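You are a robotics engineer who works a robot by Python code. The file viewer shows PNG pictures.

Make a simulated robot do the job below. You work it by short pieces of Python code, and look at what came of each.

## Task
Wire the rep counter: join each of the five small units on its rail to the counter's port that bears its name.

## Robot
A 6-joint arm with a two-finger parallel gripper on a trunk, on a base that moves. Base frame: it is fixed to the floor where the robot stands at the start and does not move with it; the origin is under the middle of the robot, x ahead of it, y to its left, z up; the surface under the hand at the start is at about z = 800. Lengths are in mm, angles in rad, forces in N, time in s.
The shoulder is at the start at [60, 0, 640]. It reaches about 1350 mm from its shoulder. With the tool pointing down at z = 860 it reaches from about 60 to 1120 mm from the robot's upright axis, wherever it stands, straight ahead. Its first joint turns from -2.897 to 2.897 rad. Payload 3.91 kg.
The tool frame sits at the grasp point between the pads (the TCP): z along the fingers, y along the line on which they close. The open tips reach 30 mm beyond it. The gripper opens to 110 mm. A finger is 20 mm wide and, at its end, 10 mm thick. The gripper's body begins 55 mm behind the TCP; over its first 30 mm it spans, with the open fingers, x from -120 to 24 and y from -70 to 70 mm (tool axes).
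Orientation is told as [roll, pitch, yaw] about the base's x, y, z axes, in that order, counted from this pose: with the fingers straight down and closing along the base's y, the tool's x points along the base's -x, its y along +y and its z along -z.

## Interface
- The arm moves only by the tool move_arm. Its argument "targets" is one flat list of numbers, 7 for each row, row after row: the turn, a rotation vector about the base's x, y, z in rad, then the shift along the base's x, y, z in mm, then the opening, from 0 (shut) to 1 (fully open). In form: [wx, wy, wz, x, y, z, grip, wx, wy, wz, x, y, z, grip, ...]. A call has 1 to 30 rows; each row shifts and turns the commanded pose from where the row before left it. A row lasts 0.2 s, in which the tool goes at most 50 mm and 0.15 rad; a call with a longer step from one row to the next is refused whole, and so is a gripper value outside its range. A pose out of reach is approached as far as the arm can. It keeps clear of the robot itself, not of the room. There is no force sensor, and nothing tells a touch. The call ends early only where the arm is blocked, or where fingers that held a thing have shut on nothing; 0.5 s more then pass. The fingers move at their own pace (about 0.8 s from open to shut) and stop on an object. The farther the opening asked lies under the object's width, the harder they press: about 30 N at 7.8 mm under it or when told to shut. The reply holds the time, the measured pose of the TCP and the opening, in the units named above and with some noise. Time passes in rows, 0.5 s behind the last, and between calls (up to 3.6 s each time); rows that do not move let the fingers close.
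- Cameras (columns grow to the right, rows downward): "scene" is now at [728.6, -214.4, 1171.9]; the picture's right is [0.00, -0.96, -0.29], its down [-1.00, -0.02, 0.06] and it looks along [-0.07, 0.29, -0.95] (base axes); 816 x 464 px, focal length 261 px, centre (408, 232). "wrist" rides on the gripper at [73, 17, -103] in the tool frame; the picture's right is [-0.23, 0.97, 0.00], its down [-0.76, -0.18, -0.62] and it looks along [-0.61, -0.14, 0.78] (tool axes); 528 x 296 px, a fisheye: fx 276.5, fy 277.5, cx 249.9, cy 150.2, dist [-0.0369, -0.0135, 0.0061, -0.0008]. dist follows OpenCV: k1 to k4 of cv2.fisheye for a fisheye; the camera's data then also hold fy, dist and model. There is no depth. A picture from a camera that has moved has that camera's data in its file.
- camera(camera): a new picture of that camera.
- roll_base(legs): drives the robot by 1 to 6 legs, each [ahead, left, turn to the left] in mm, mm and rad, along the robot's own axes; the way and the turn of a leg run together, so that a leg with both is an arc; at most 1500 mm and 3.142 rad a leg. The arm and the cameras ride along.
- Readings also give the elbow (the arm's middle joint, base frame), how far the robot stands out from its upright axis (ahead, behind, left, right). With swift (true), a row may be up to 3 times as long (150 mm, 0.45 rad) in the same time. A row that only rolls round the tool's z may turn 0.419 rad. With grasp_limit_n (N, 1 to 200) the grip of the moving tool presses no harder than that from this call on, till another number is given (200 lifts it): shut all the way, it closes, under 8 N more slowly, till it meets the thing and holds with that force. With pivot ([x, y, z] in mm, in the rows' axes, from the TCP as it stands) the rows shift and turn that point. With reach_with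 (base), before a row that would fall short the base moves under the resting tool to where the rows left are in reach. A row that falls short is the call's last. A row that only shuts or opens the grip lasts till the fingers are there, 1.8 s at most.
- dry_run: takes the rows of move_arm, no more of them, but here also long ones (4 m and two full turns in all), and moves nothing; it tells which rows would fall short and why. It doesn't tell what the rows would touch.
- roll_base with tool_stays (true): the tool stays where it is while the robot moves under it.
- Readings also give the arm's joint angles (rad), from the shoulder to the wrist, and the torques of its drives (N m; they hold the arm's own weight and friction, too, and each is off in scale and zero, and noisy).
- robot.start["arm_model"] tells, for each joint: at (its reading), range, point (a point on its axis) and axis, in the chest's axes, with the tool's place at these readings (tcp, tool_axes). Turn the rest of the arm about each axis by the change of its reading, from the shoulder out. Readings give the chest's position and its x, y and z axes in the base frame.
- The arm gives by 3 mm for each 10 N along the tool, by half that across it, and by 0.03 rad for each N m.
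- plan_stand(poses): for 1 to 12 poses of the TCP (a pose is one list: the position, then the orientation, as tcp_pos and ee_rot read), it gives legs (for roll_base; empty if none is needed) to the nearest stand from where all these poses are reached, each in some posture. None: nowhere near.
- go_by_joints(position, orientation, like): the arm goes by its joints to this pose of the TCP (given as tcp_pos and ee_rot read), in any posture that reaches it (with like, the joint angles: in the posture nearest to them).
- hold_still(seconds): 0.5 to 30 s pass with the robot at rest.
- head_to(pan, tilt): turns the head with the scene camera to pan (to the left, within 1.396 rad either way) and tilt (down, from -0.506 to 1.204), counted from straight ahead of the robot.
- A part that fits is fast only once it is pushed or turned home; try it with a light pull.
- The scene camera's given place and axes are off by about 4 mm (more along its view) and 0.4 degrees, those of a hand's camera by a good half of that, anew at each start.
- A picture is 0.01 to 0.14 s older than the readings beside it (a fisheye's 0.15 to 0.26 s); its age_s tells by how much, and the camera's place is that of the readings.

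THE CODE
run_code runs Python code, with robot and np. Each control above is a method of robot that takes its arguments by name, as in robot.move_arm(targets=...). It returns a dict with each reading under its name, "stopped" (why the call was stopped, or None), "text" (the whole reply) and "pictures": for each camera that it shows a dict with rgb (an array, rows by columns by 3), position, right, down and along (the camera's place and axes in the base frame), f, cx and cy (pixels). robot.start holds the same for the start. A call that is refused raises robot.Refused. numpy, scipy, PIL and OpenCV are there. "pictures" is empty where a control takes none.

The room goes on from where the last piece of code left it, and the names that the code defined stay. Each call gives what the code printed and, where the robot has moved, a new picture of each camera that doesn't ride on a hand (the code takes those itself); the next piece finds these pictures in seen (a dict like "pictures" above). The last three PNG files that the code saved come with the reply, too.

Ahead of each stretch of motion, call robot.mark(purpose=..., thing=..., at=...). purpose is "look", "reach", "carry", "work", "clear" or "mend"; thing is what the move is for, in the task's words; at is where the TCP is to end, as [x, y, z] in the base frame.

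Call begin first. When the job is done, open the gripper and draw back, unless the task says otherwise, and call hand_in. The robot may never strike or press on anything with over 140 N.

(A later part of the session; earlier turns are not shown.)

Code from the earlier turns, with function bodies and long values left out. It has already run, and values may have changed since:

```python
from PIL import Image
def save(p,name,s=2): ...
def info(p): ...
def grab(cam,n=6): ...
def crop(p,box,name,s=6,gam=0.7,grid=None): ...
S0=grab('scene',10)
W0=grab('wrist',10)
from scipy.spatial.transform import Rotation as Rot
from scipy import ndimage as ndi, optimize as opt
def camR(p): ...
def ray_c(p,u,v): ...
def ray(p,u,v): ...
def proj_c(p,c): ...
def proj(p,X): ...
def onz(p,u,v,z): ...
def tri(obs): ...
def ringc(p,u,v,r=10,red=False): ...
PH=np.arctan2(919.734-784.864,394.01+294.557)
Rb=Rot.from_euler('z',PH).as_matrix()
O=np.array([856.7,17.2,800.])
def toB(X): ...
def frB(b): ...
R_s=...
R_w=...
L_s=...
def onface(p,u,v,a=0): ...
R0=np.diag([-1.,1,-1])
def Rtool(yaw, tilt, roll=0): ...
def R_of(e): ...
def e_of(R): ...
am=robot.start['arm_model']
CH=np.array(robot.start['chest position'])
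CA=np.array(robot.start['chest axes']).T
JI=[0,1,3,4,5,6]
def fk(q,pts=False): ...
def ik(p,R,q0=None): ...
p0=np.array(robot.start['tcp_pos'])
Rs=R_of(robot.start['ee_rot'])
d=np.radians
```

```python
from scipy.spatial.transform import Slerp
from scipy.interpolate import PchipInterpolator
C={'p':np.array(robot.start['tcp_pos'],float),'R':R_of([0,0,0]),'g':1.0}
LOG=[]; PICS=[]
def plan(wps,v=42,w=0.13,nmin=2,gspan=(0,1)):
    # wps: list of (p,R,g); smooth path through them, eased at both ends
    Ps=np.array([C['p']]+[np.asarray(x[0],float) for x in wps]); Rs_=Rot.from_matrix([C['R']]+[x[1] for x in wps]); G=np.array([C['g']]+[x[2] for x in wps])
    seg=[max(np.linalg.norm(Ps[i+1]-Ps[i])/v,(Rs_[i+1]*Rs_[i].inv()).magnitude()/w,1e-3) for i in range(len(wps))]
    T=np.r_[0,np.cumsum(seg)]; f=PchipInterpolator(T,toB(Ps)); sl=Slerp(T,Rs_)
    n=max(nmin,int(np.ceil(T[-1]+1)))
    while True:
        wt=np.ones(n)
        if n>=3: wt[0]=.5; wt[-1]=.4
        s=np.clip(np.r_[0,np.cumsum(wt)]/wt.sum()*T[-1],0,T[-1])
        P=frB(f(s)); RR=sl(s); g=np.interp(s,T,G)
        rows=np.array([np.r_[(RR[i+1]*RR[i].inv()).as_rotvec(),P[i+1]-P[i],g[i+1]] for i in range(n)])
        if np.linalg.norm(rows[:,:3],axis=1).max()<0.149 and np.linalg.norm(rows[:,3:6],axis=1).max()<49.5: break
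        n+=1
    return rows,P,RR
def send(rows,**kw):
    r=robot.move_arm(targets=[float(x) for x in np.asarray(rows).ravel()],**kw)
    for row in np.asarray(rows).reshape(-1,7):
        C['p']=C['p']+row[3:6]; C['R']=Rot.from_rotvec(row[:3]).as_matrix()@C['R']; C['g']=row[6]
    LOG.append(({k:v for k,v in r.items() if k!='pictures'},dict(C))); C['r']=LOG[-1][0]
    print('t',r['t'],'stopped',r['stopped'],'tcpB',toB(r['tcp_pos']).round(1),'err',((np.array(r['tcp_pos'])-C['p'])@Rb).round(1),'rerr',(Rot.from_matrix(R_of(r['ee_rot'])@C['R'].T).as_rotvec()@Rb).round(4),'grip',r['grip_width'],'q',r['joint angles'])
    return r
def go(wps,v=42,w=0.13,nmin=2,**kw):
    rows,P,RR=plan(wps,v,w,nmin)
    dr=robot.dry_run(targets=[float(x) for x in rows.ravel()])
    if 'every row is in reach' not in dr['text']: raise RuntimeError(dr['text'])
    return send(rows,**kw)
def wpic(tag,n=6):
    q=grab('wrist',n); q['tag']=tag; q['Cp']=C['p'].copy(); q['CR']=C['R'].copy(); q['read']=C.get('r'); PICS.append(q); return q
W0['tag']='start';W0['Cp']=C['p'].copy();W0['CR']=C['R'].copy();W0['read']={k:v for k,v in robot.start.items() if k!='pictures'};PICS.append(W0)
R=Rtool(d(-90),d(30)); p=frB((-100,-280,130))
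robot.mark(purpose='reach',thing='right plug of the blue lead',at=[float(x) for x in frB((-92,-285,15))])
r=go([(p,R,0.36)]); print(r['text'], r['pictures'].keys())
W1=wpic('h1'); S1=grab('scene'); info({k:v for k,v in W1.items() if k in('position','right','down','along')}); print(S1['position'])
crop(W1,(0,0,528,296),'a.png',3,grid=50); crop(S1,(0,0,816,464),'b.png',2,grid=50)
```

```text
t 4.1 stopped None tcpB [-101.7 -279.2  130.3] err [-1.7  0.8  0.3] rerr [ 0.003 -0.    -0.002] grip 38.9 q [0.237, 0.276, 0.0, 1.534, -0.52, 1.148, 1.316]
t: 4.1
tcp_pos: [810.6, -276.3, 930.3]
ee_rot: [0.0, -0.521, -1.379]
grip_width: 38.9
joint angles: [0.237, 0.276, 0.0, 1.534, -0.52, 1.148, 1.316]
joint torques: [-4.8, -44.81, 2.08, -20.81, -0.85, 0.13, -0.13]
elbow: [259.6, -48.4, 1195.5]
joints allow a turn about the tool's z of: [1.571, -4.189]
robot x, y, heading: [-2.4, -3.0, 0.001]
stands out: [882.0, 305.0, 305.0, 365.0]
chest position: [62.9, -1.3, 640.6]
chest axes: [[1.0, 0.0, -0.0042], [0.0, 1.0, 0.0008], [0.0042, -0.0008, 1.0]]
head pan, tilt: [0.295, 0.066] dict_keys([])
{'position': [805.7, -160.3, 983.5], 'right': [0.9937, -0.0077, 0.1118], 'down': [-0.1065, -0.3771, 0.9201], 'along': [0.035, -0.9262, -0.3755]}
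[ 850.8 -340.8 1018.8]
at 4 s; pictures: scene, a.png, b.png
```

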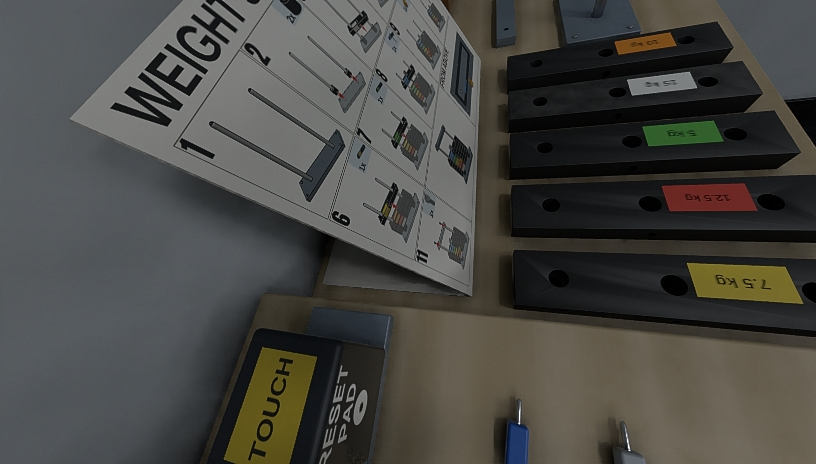

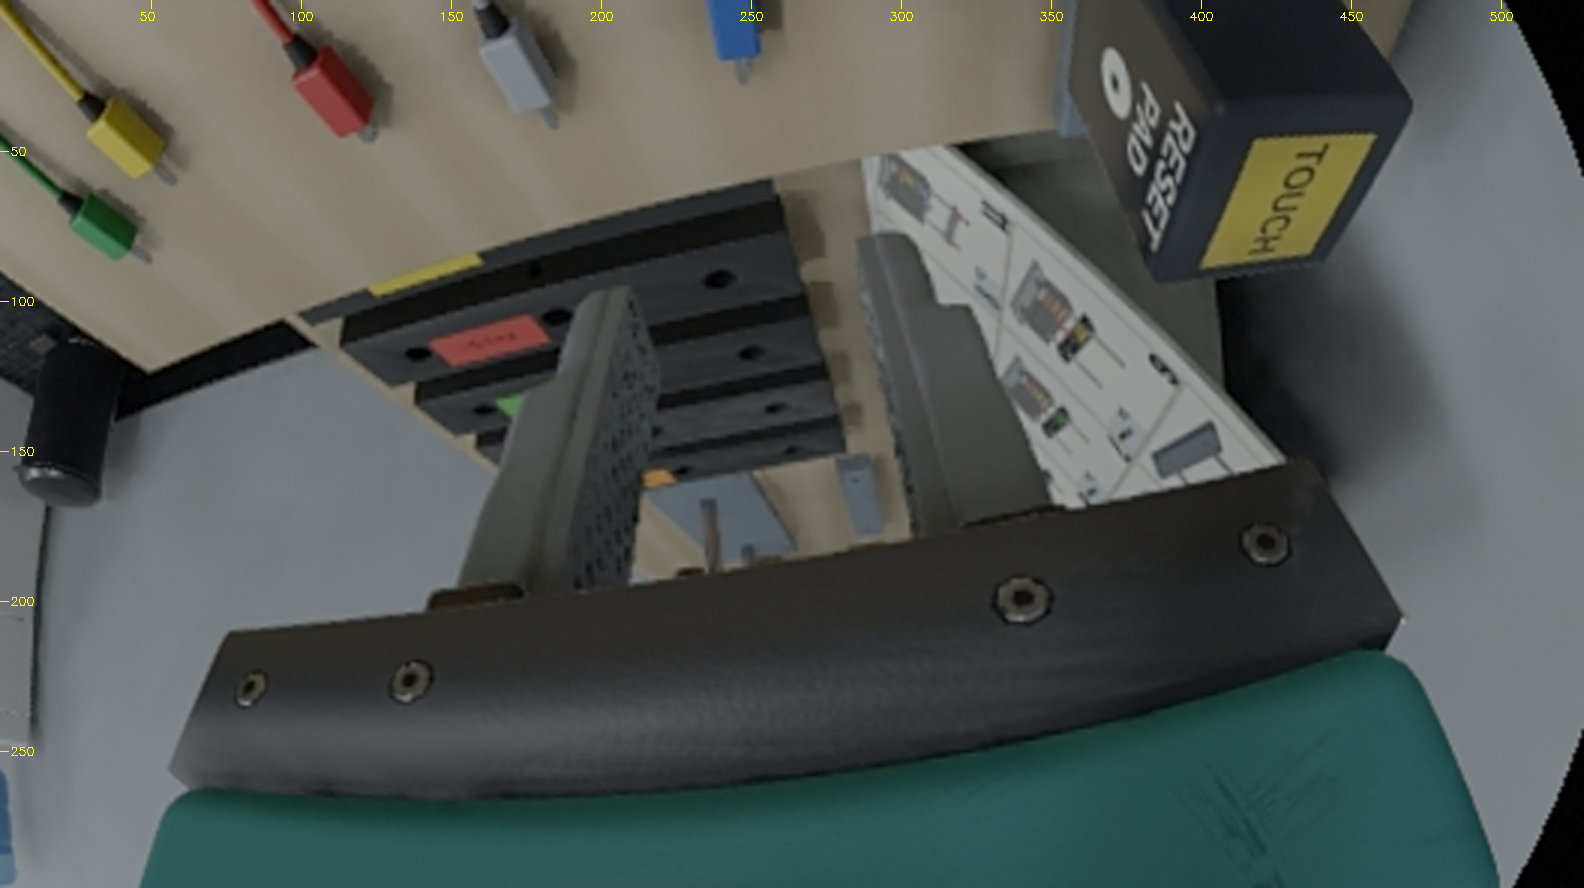

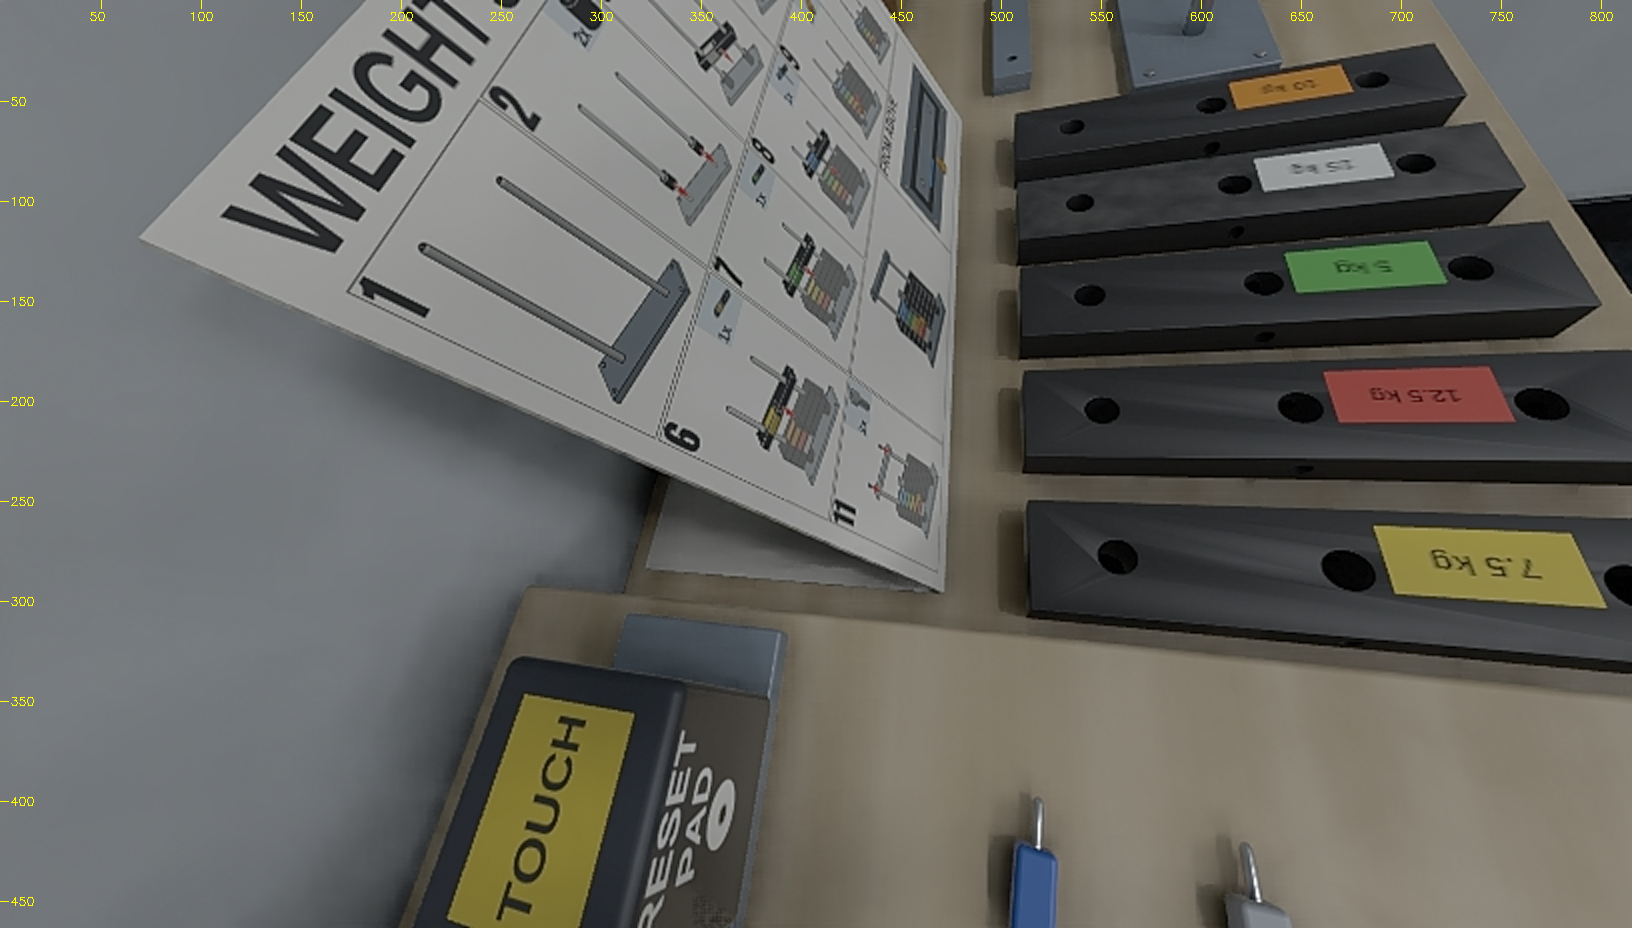

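```python
for q,w in ((S0,W0),(S1,W1)):
    for k in ('tag','Cp','CR','read'): q[k]=w[k]
def intool(q): return ((np.array(q['position'])-q['Cp'])@q['CR']).round(2), (q['CR'].T@camR(q)).T.round(4)
robot.mark(purpose='look',thing='plug between the fingers',at=[float(x) for x in C['p']])
r=robot.head_to(pan=0.0,tilt=1.204); print(r['text']); C['r']={k:v for k,v in r.items() if k!='pictures'}
def both(tag,n=6):
    w=wpic(tag,n); s=grab('scene',n)
    for k in ('tag','Cp','CR','read'): s[k]=w[k]
    w['S']=s; return w,s
W2,S2=both('h1b')
for q in (S0,S1,S2,W0,W1,W2): print(*intool(q))
crop(W2,(0,0,528,296),'a.png',2,grid=50); crop(S2,(0,0,816,464),'b.png',2,grid=50)
```

```text
t: 5.4
tcp_pos: [810.6, -276.2, 930.1]
ee_rot: [0.0, -0.521, -1.379]
grip_width: 38.9
joint angles: [0.237, 0.276, 0.0, 1.534, -0.52, 1.148, 1.316]
joint torques: [-3.45, -44.39, 1.07, -21.55, -0.74, -0.03, -0.07]
elbow: [259.6, -48.4, 1195.5]
robot x, y, heading: [-2.4, -3.0, 0.001]
stands out: [868.0, 305.0, 305.0, 334.0]
chest position: [62.9, -1.4, 640.6]
chest axes: [[1.0, 0.0, -0.0043], [0.0, 1.0, 0.0009], [0.0043, -0.0009, 1.0]]
head pan, tilt: [0.178, 0.515]
cut short: leg 1
[-104.    25.7  -41.3] [[ 0.    -0.957  0.29 ]
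 [ 0.998 -0.02  -0.065]
 [ 0.068  0.29   0.955]]
[-105.19   25.4   -41.81] [[ 0.003 -0.957  0.289]
 [ 0.998 -0.017 -0.066]
 [ 0.068  0.289  0.955]]
[-62.93  14.78 -40.23] [[ 0.003 -0.985  0.174]
 [ 0.869 -0.084 -0.487]
 [ 0.495  0.153  0.856]]
[  71.8   16.2 -103.1] [[-0.227  0.974  0.001]
 [-0.762 -0.177 -0.623]
 [-0.606 -0.142  0.782]]
[  73.37   15.83 -104.14] [[-0.228  0.974  0.003]
 [-0.763 -0.177 -0.622]
 [-0.605 -0.144  0.783]]
[  73.42   15.83 -104.05] [[-0.228  0.974  0.003]
 [-0.763 -0.176 -0.622]
 [-0.605 -0.144  0.783]]
at 5 s; pictures: scene, a.png, b.png
```

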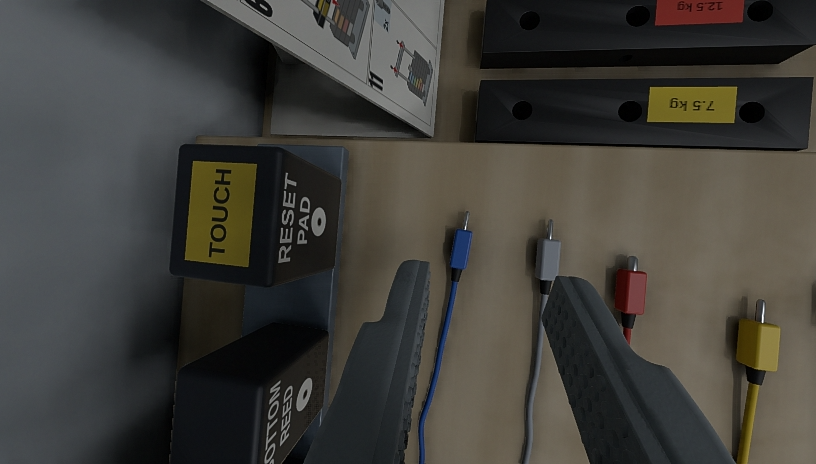

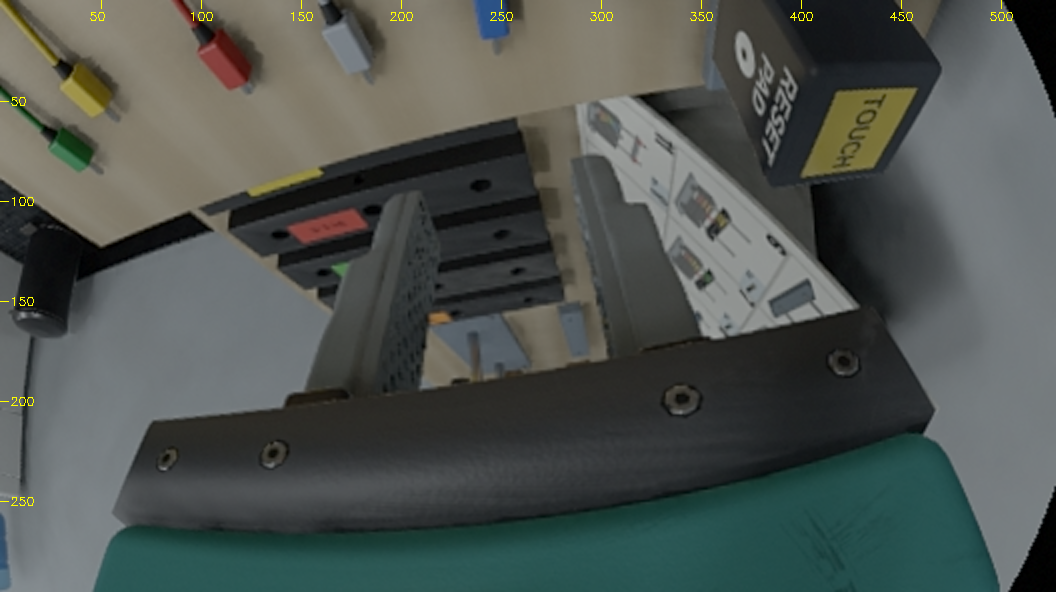

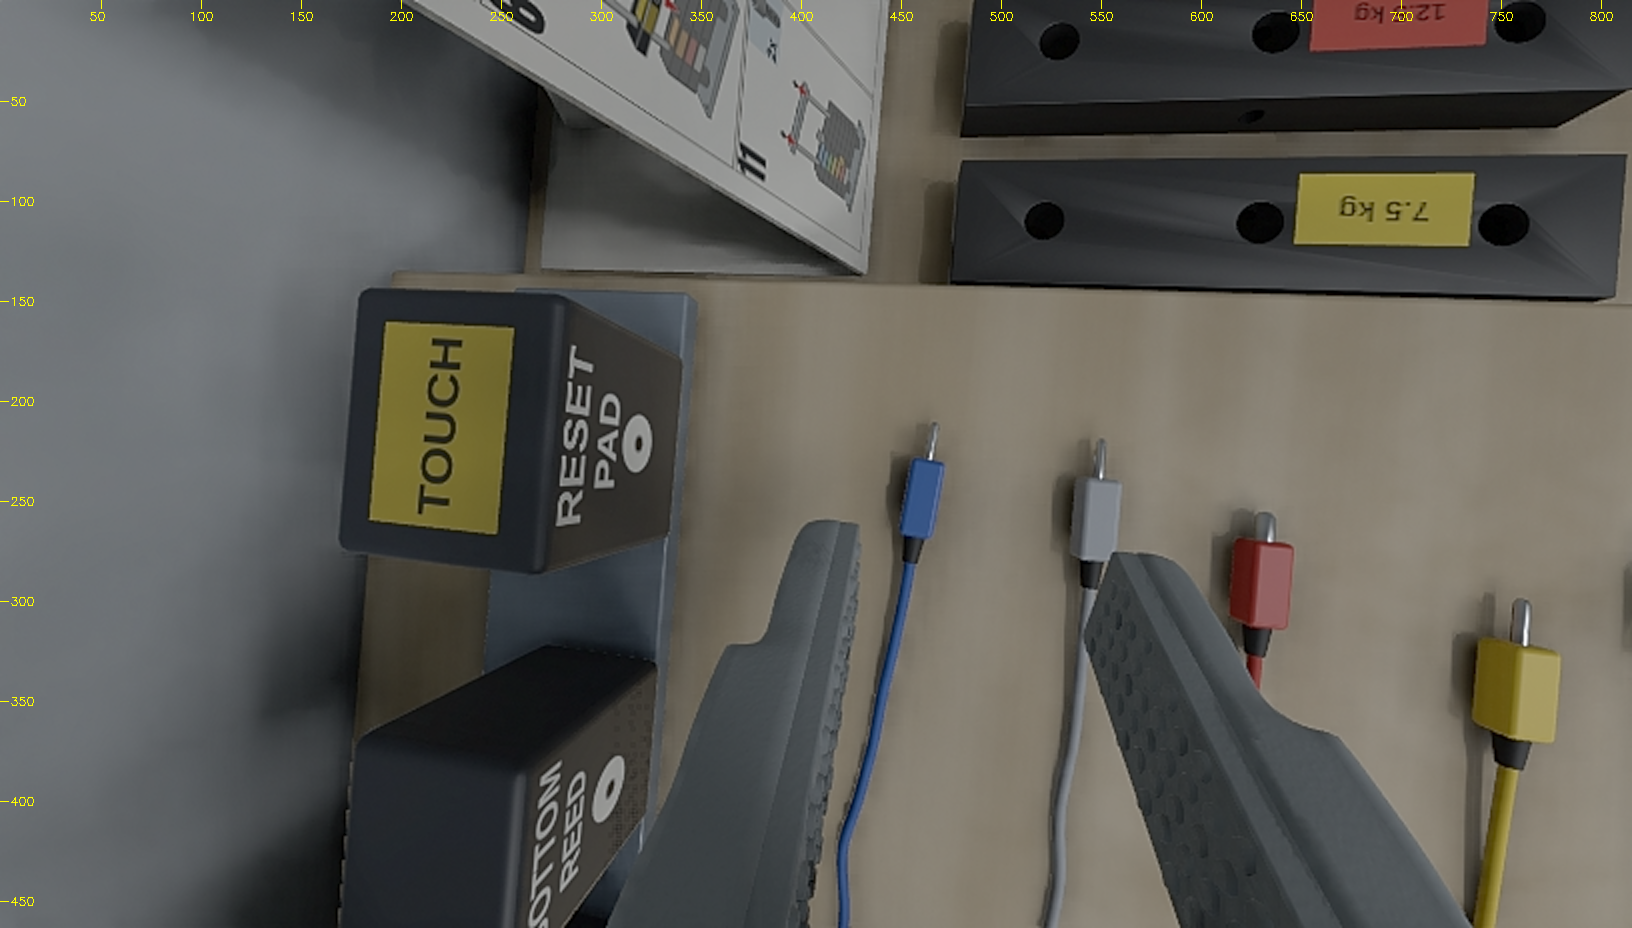

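```python
print(r['stopped'],{k:v for k,v in r.items() if k not in ('text','pictures')})
crop(S2,(385,200,600,350),'a.png',7,grid=10)
crop(W2,(140,0,330,140),'b.png',7,grid=10)
crop(S2,(600,240,800,400),'c.png',6,grid=10)
```

```text
None {'stopped': None, 't': 5.4, 'tcp_pos': [810.6, -276.2, 930.1], 'ee_rot': [0.0, -0.521, -1.379], 'grip_width': 38.9, 'joint angles': [0.237, 0.276, 0.0, 1.534, -0.52, 1.148, 1.316], 'joint torques': [-3.45, -44.39, 1.07, -21.55, -0.74, -0.03, -0.07], 'elbow': [259.6, -48.4, 1195.5], 'robot x, y, heading': [-2.4, -3.0, 0.001], 'stands out': [868.0, 305.0, 305.0, 334.0], 'chest position': [62.9, -1.4, 640.6], 'chest axes': [[1.0, 0.0, -0.0043], [0.0, 1.0, 0.0009], [0.0043, -0.0009, 1.0]], 'head pan, tilt': [0.178, 0.515], 'cut short': 'leg 1'}
at 5 s; pictures: a.png, b.png, c.png
```

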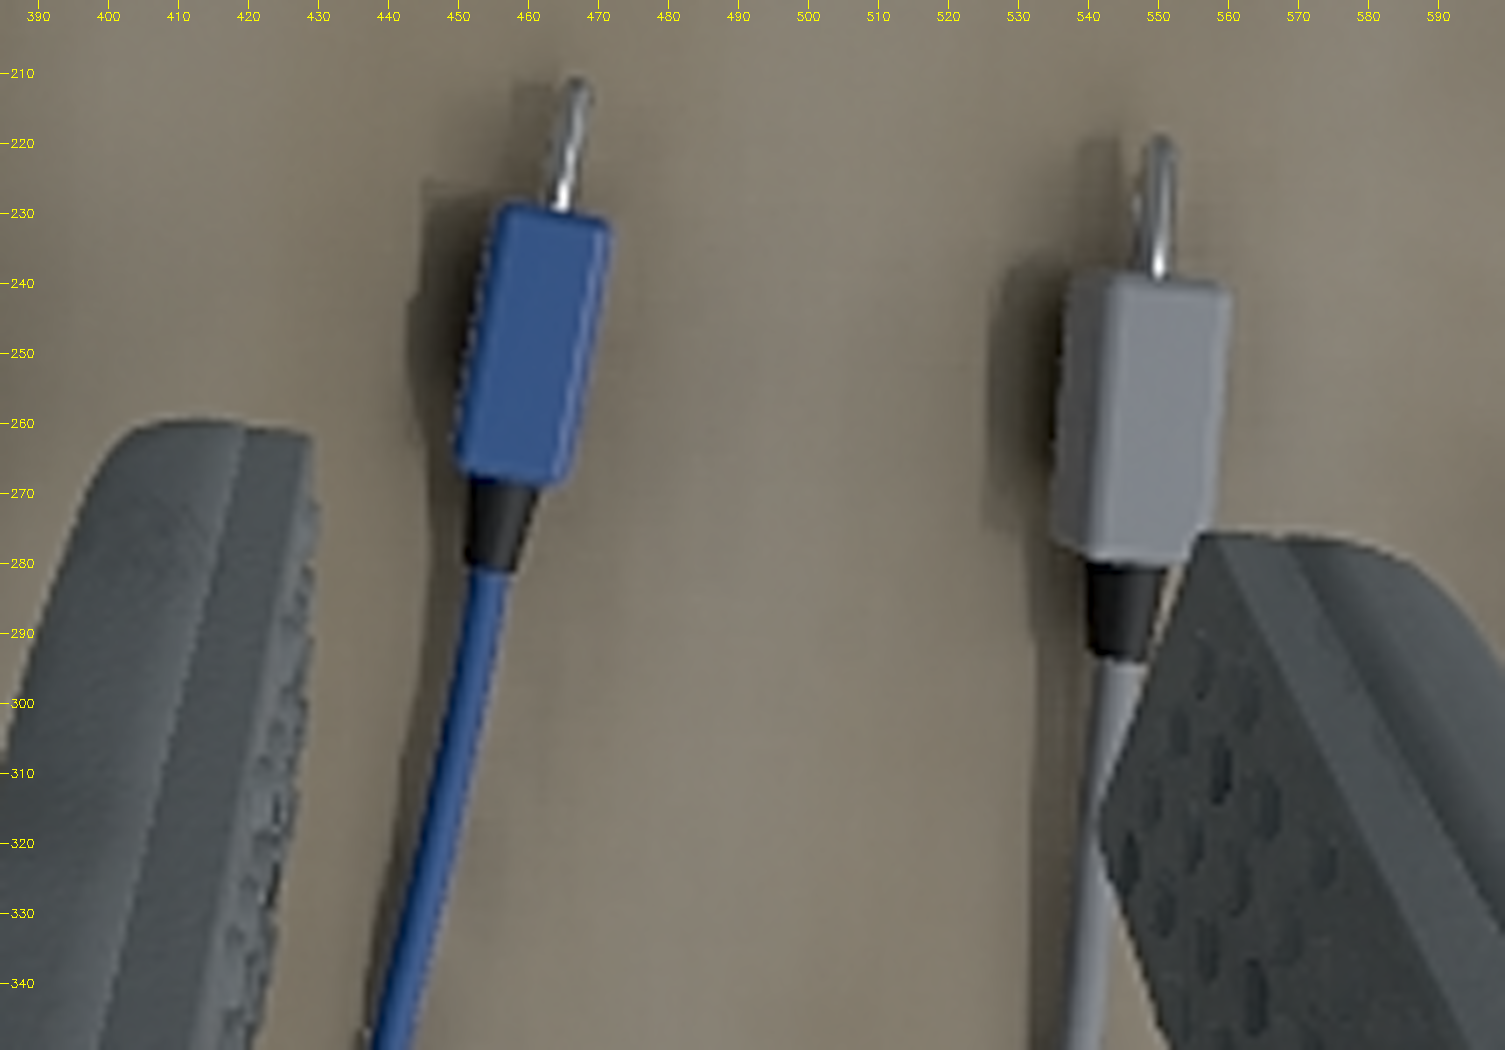

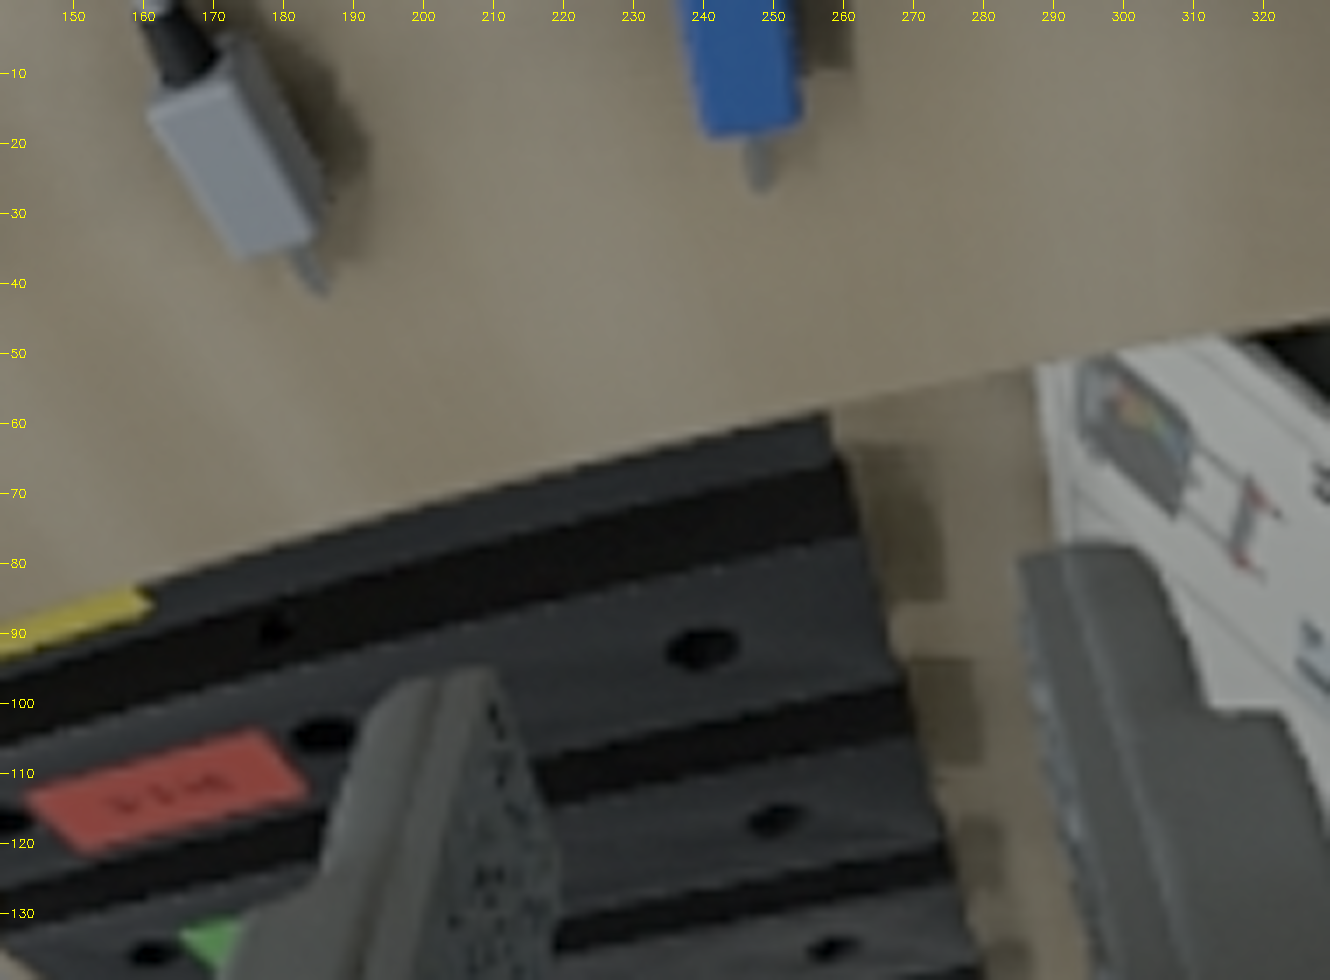

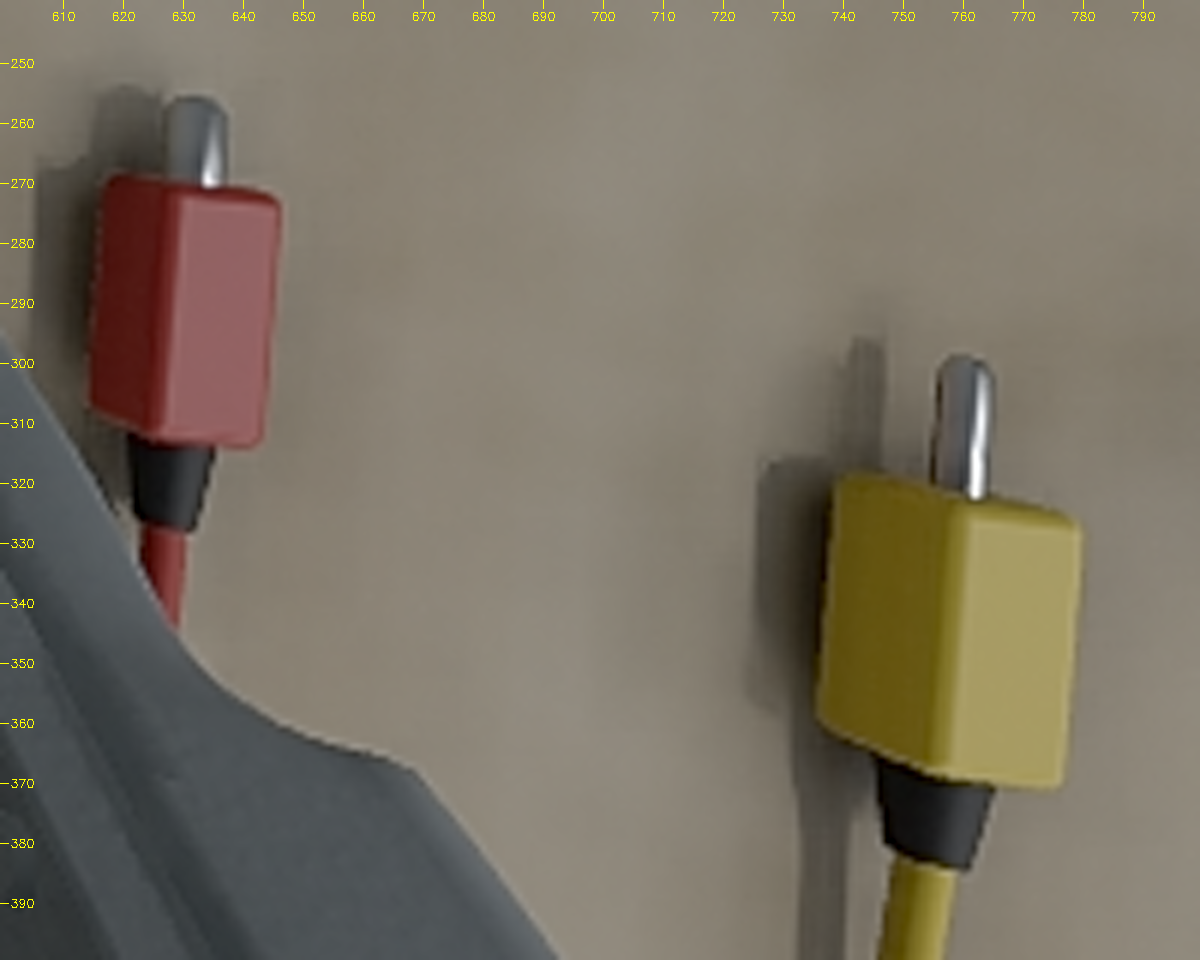

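```python
for sx in (-10,10):
    for sy in (-19.45,19.45):
        X=C['p']+C['R']@np.array([sx,sy,30]); print(sx,sy,proj(S2,X),proj(W2,X))
def tl(X): return (X-C['p'])@C['R']
print(tl(tri([(S2,556,275.6),(W2,219.5,121)])[0]), tl(tri([(S2,541,318),(W2,209.5,94.5)])[0]))
for n,a,b in [('blue tip',(467,212.5),(248,25)),('grey tip',(550.3,221),(184.6,39.8)),('uRES',ringc(S2,318,221,20),ringc(W2,372,26.5,16))]:
    X,e=tri([(S2,*a),(W2,*b)]); print(n,a,b,toB(X),e)
crop(S2,(160,130,360,430),'a.png',4,grid=10)
crop(W2,(340,0,480,110),'b.png',8,grid=10)
crop(W2,(0,0,190,130),'c.png',7,grid=10)
```

```text
-10 -19.45 [556.393 279.065] [224.273 126.985]
-10 19.45 [431.421 266.067] [290.219 114.224]
10 -19.45 [540.412 323.785] [214.253  97.476]
10 19.45 [429.187 309.365] [284.457  82.896]
[ -7.884 -21.75   34.582] [ 11.004 -21.634  33.621]
blue tip (467, 212.5) (248, 25) [ -98.251 -332.58    -3.71 ] [[0.82, 0.07], [0.64, -0.18]]
grey tip (550.3, 221) (184.6, 39.8) [-157.484 -330.763   -4.211] [[1.44, 0.13], [0.85, -0.46]]
uRES (np.float64(318.1096385542169), np.float64(221.26323866896155)) (np.float64(372.04511811975107), np.float64(26.710455561597488)) [  -1.038 -316.271   37.666] [[-0.04, -0.0], [-0.03, -0.03]]
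at 5 s; pictures: a.png, b.png, c.png
```

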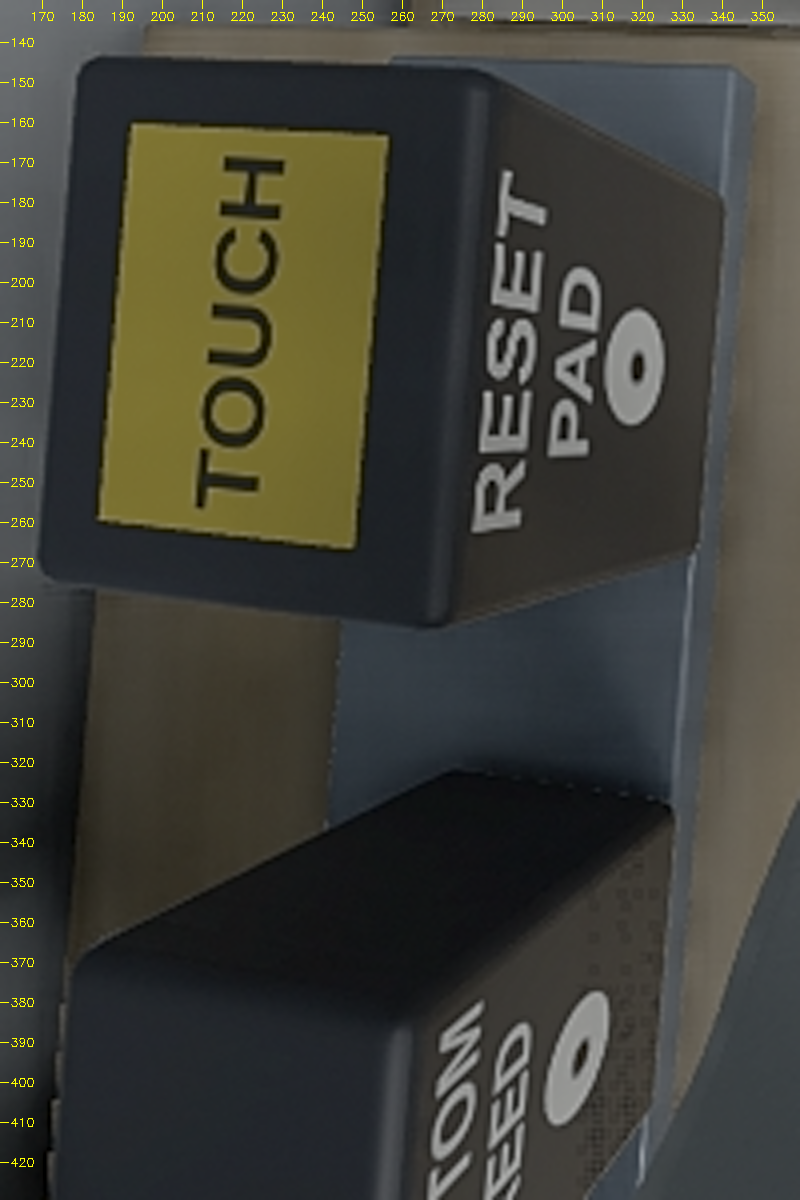

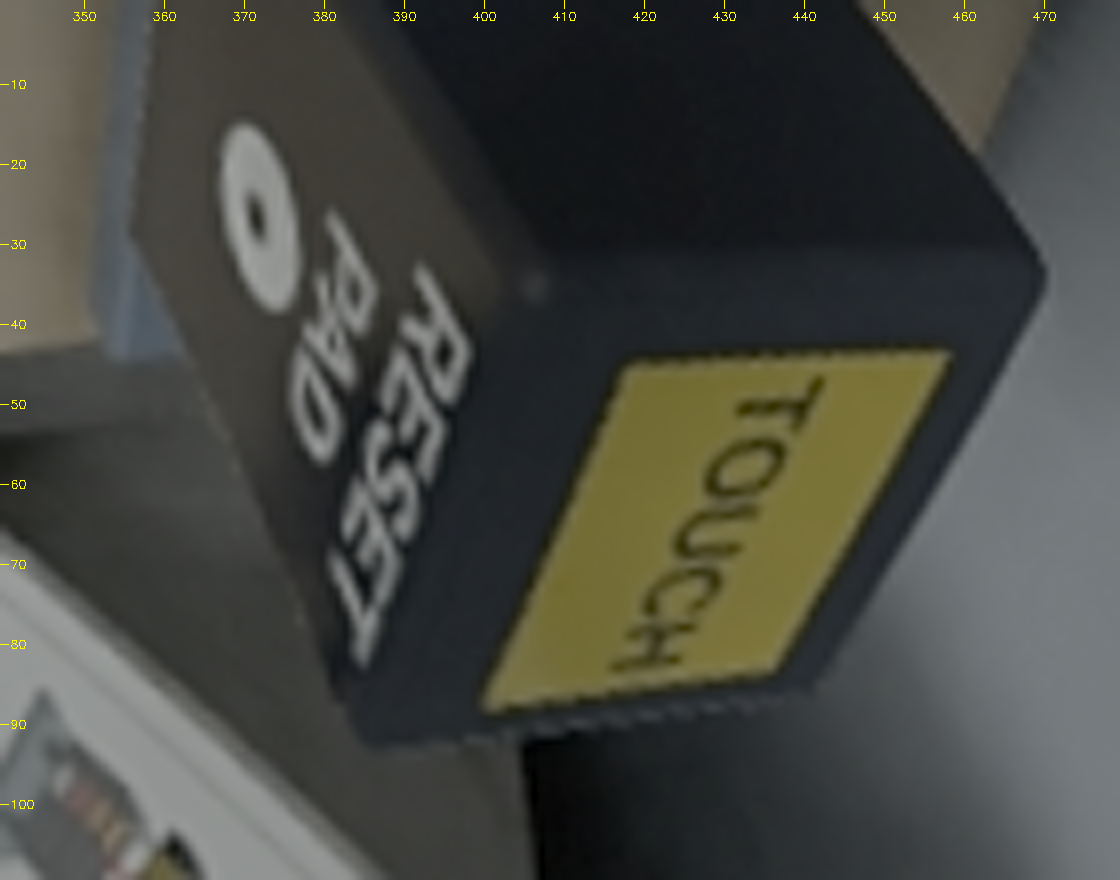

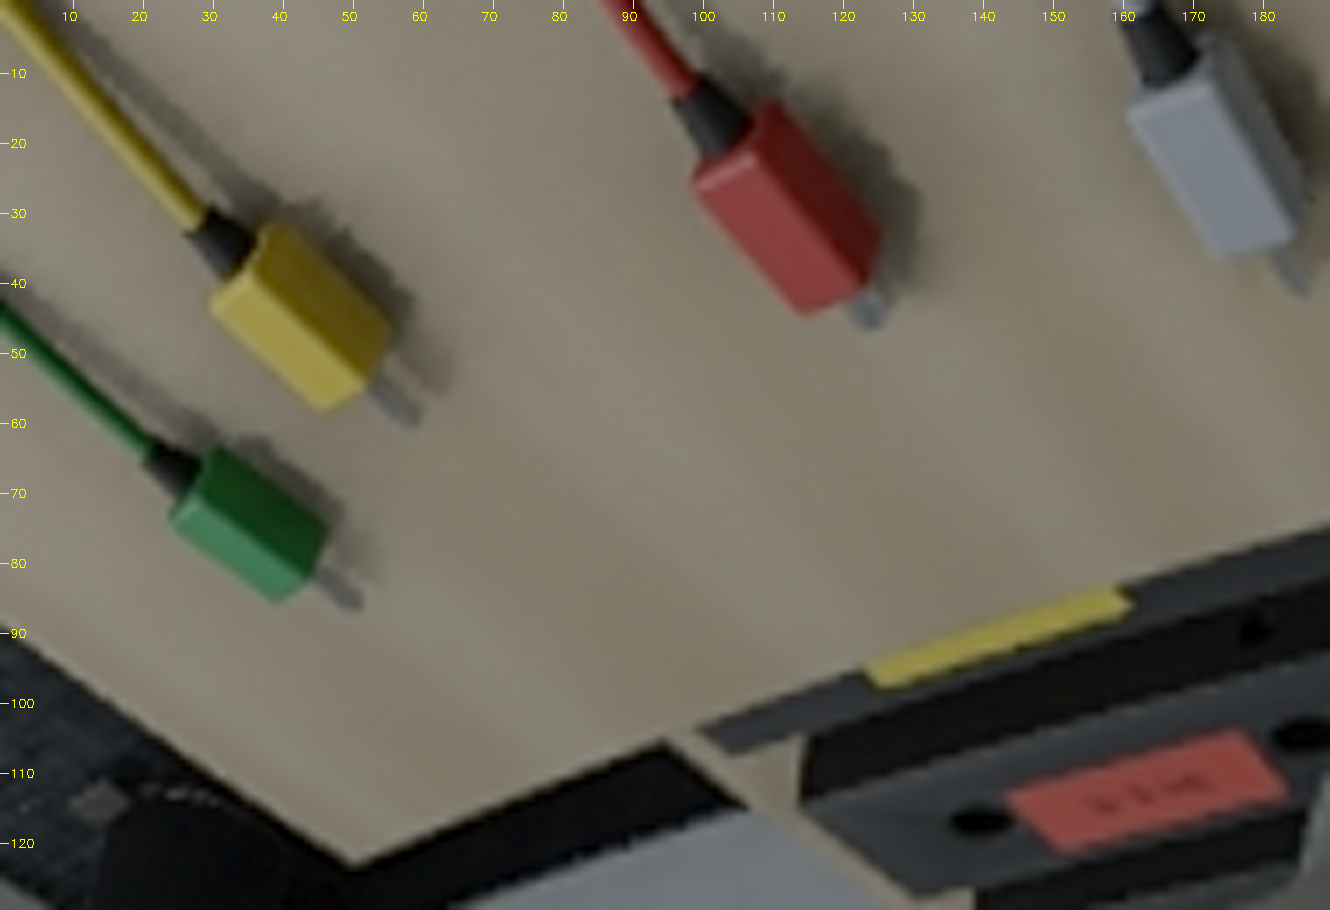

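```python
a=crop(W0,(100,30,200,150),None,7,grid=10); b=crop(W0,(330,50,430,170),None,7,grid=10); Image.fromarray(np.hstack([a,b])).save('a.png')
a=crop(S1,(215,335,385,464),None,5,grid=10); b=crop(S1,(495,335,655,464),None,5,grid=10); Image.fromarray(np.hstack([a,b])).save('b.png')
crop(S0,(640,130,816,320),'c.png',5,grid=10)
```

```text
at 5 s; pictures: a.png, b.png, c.png
```

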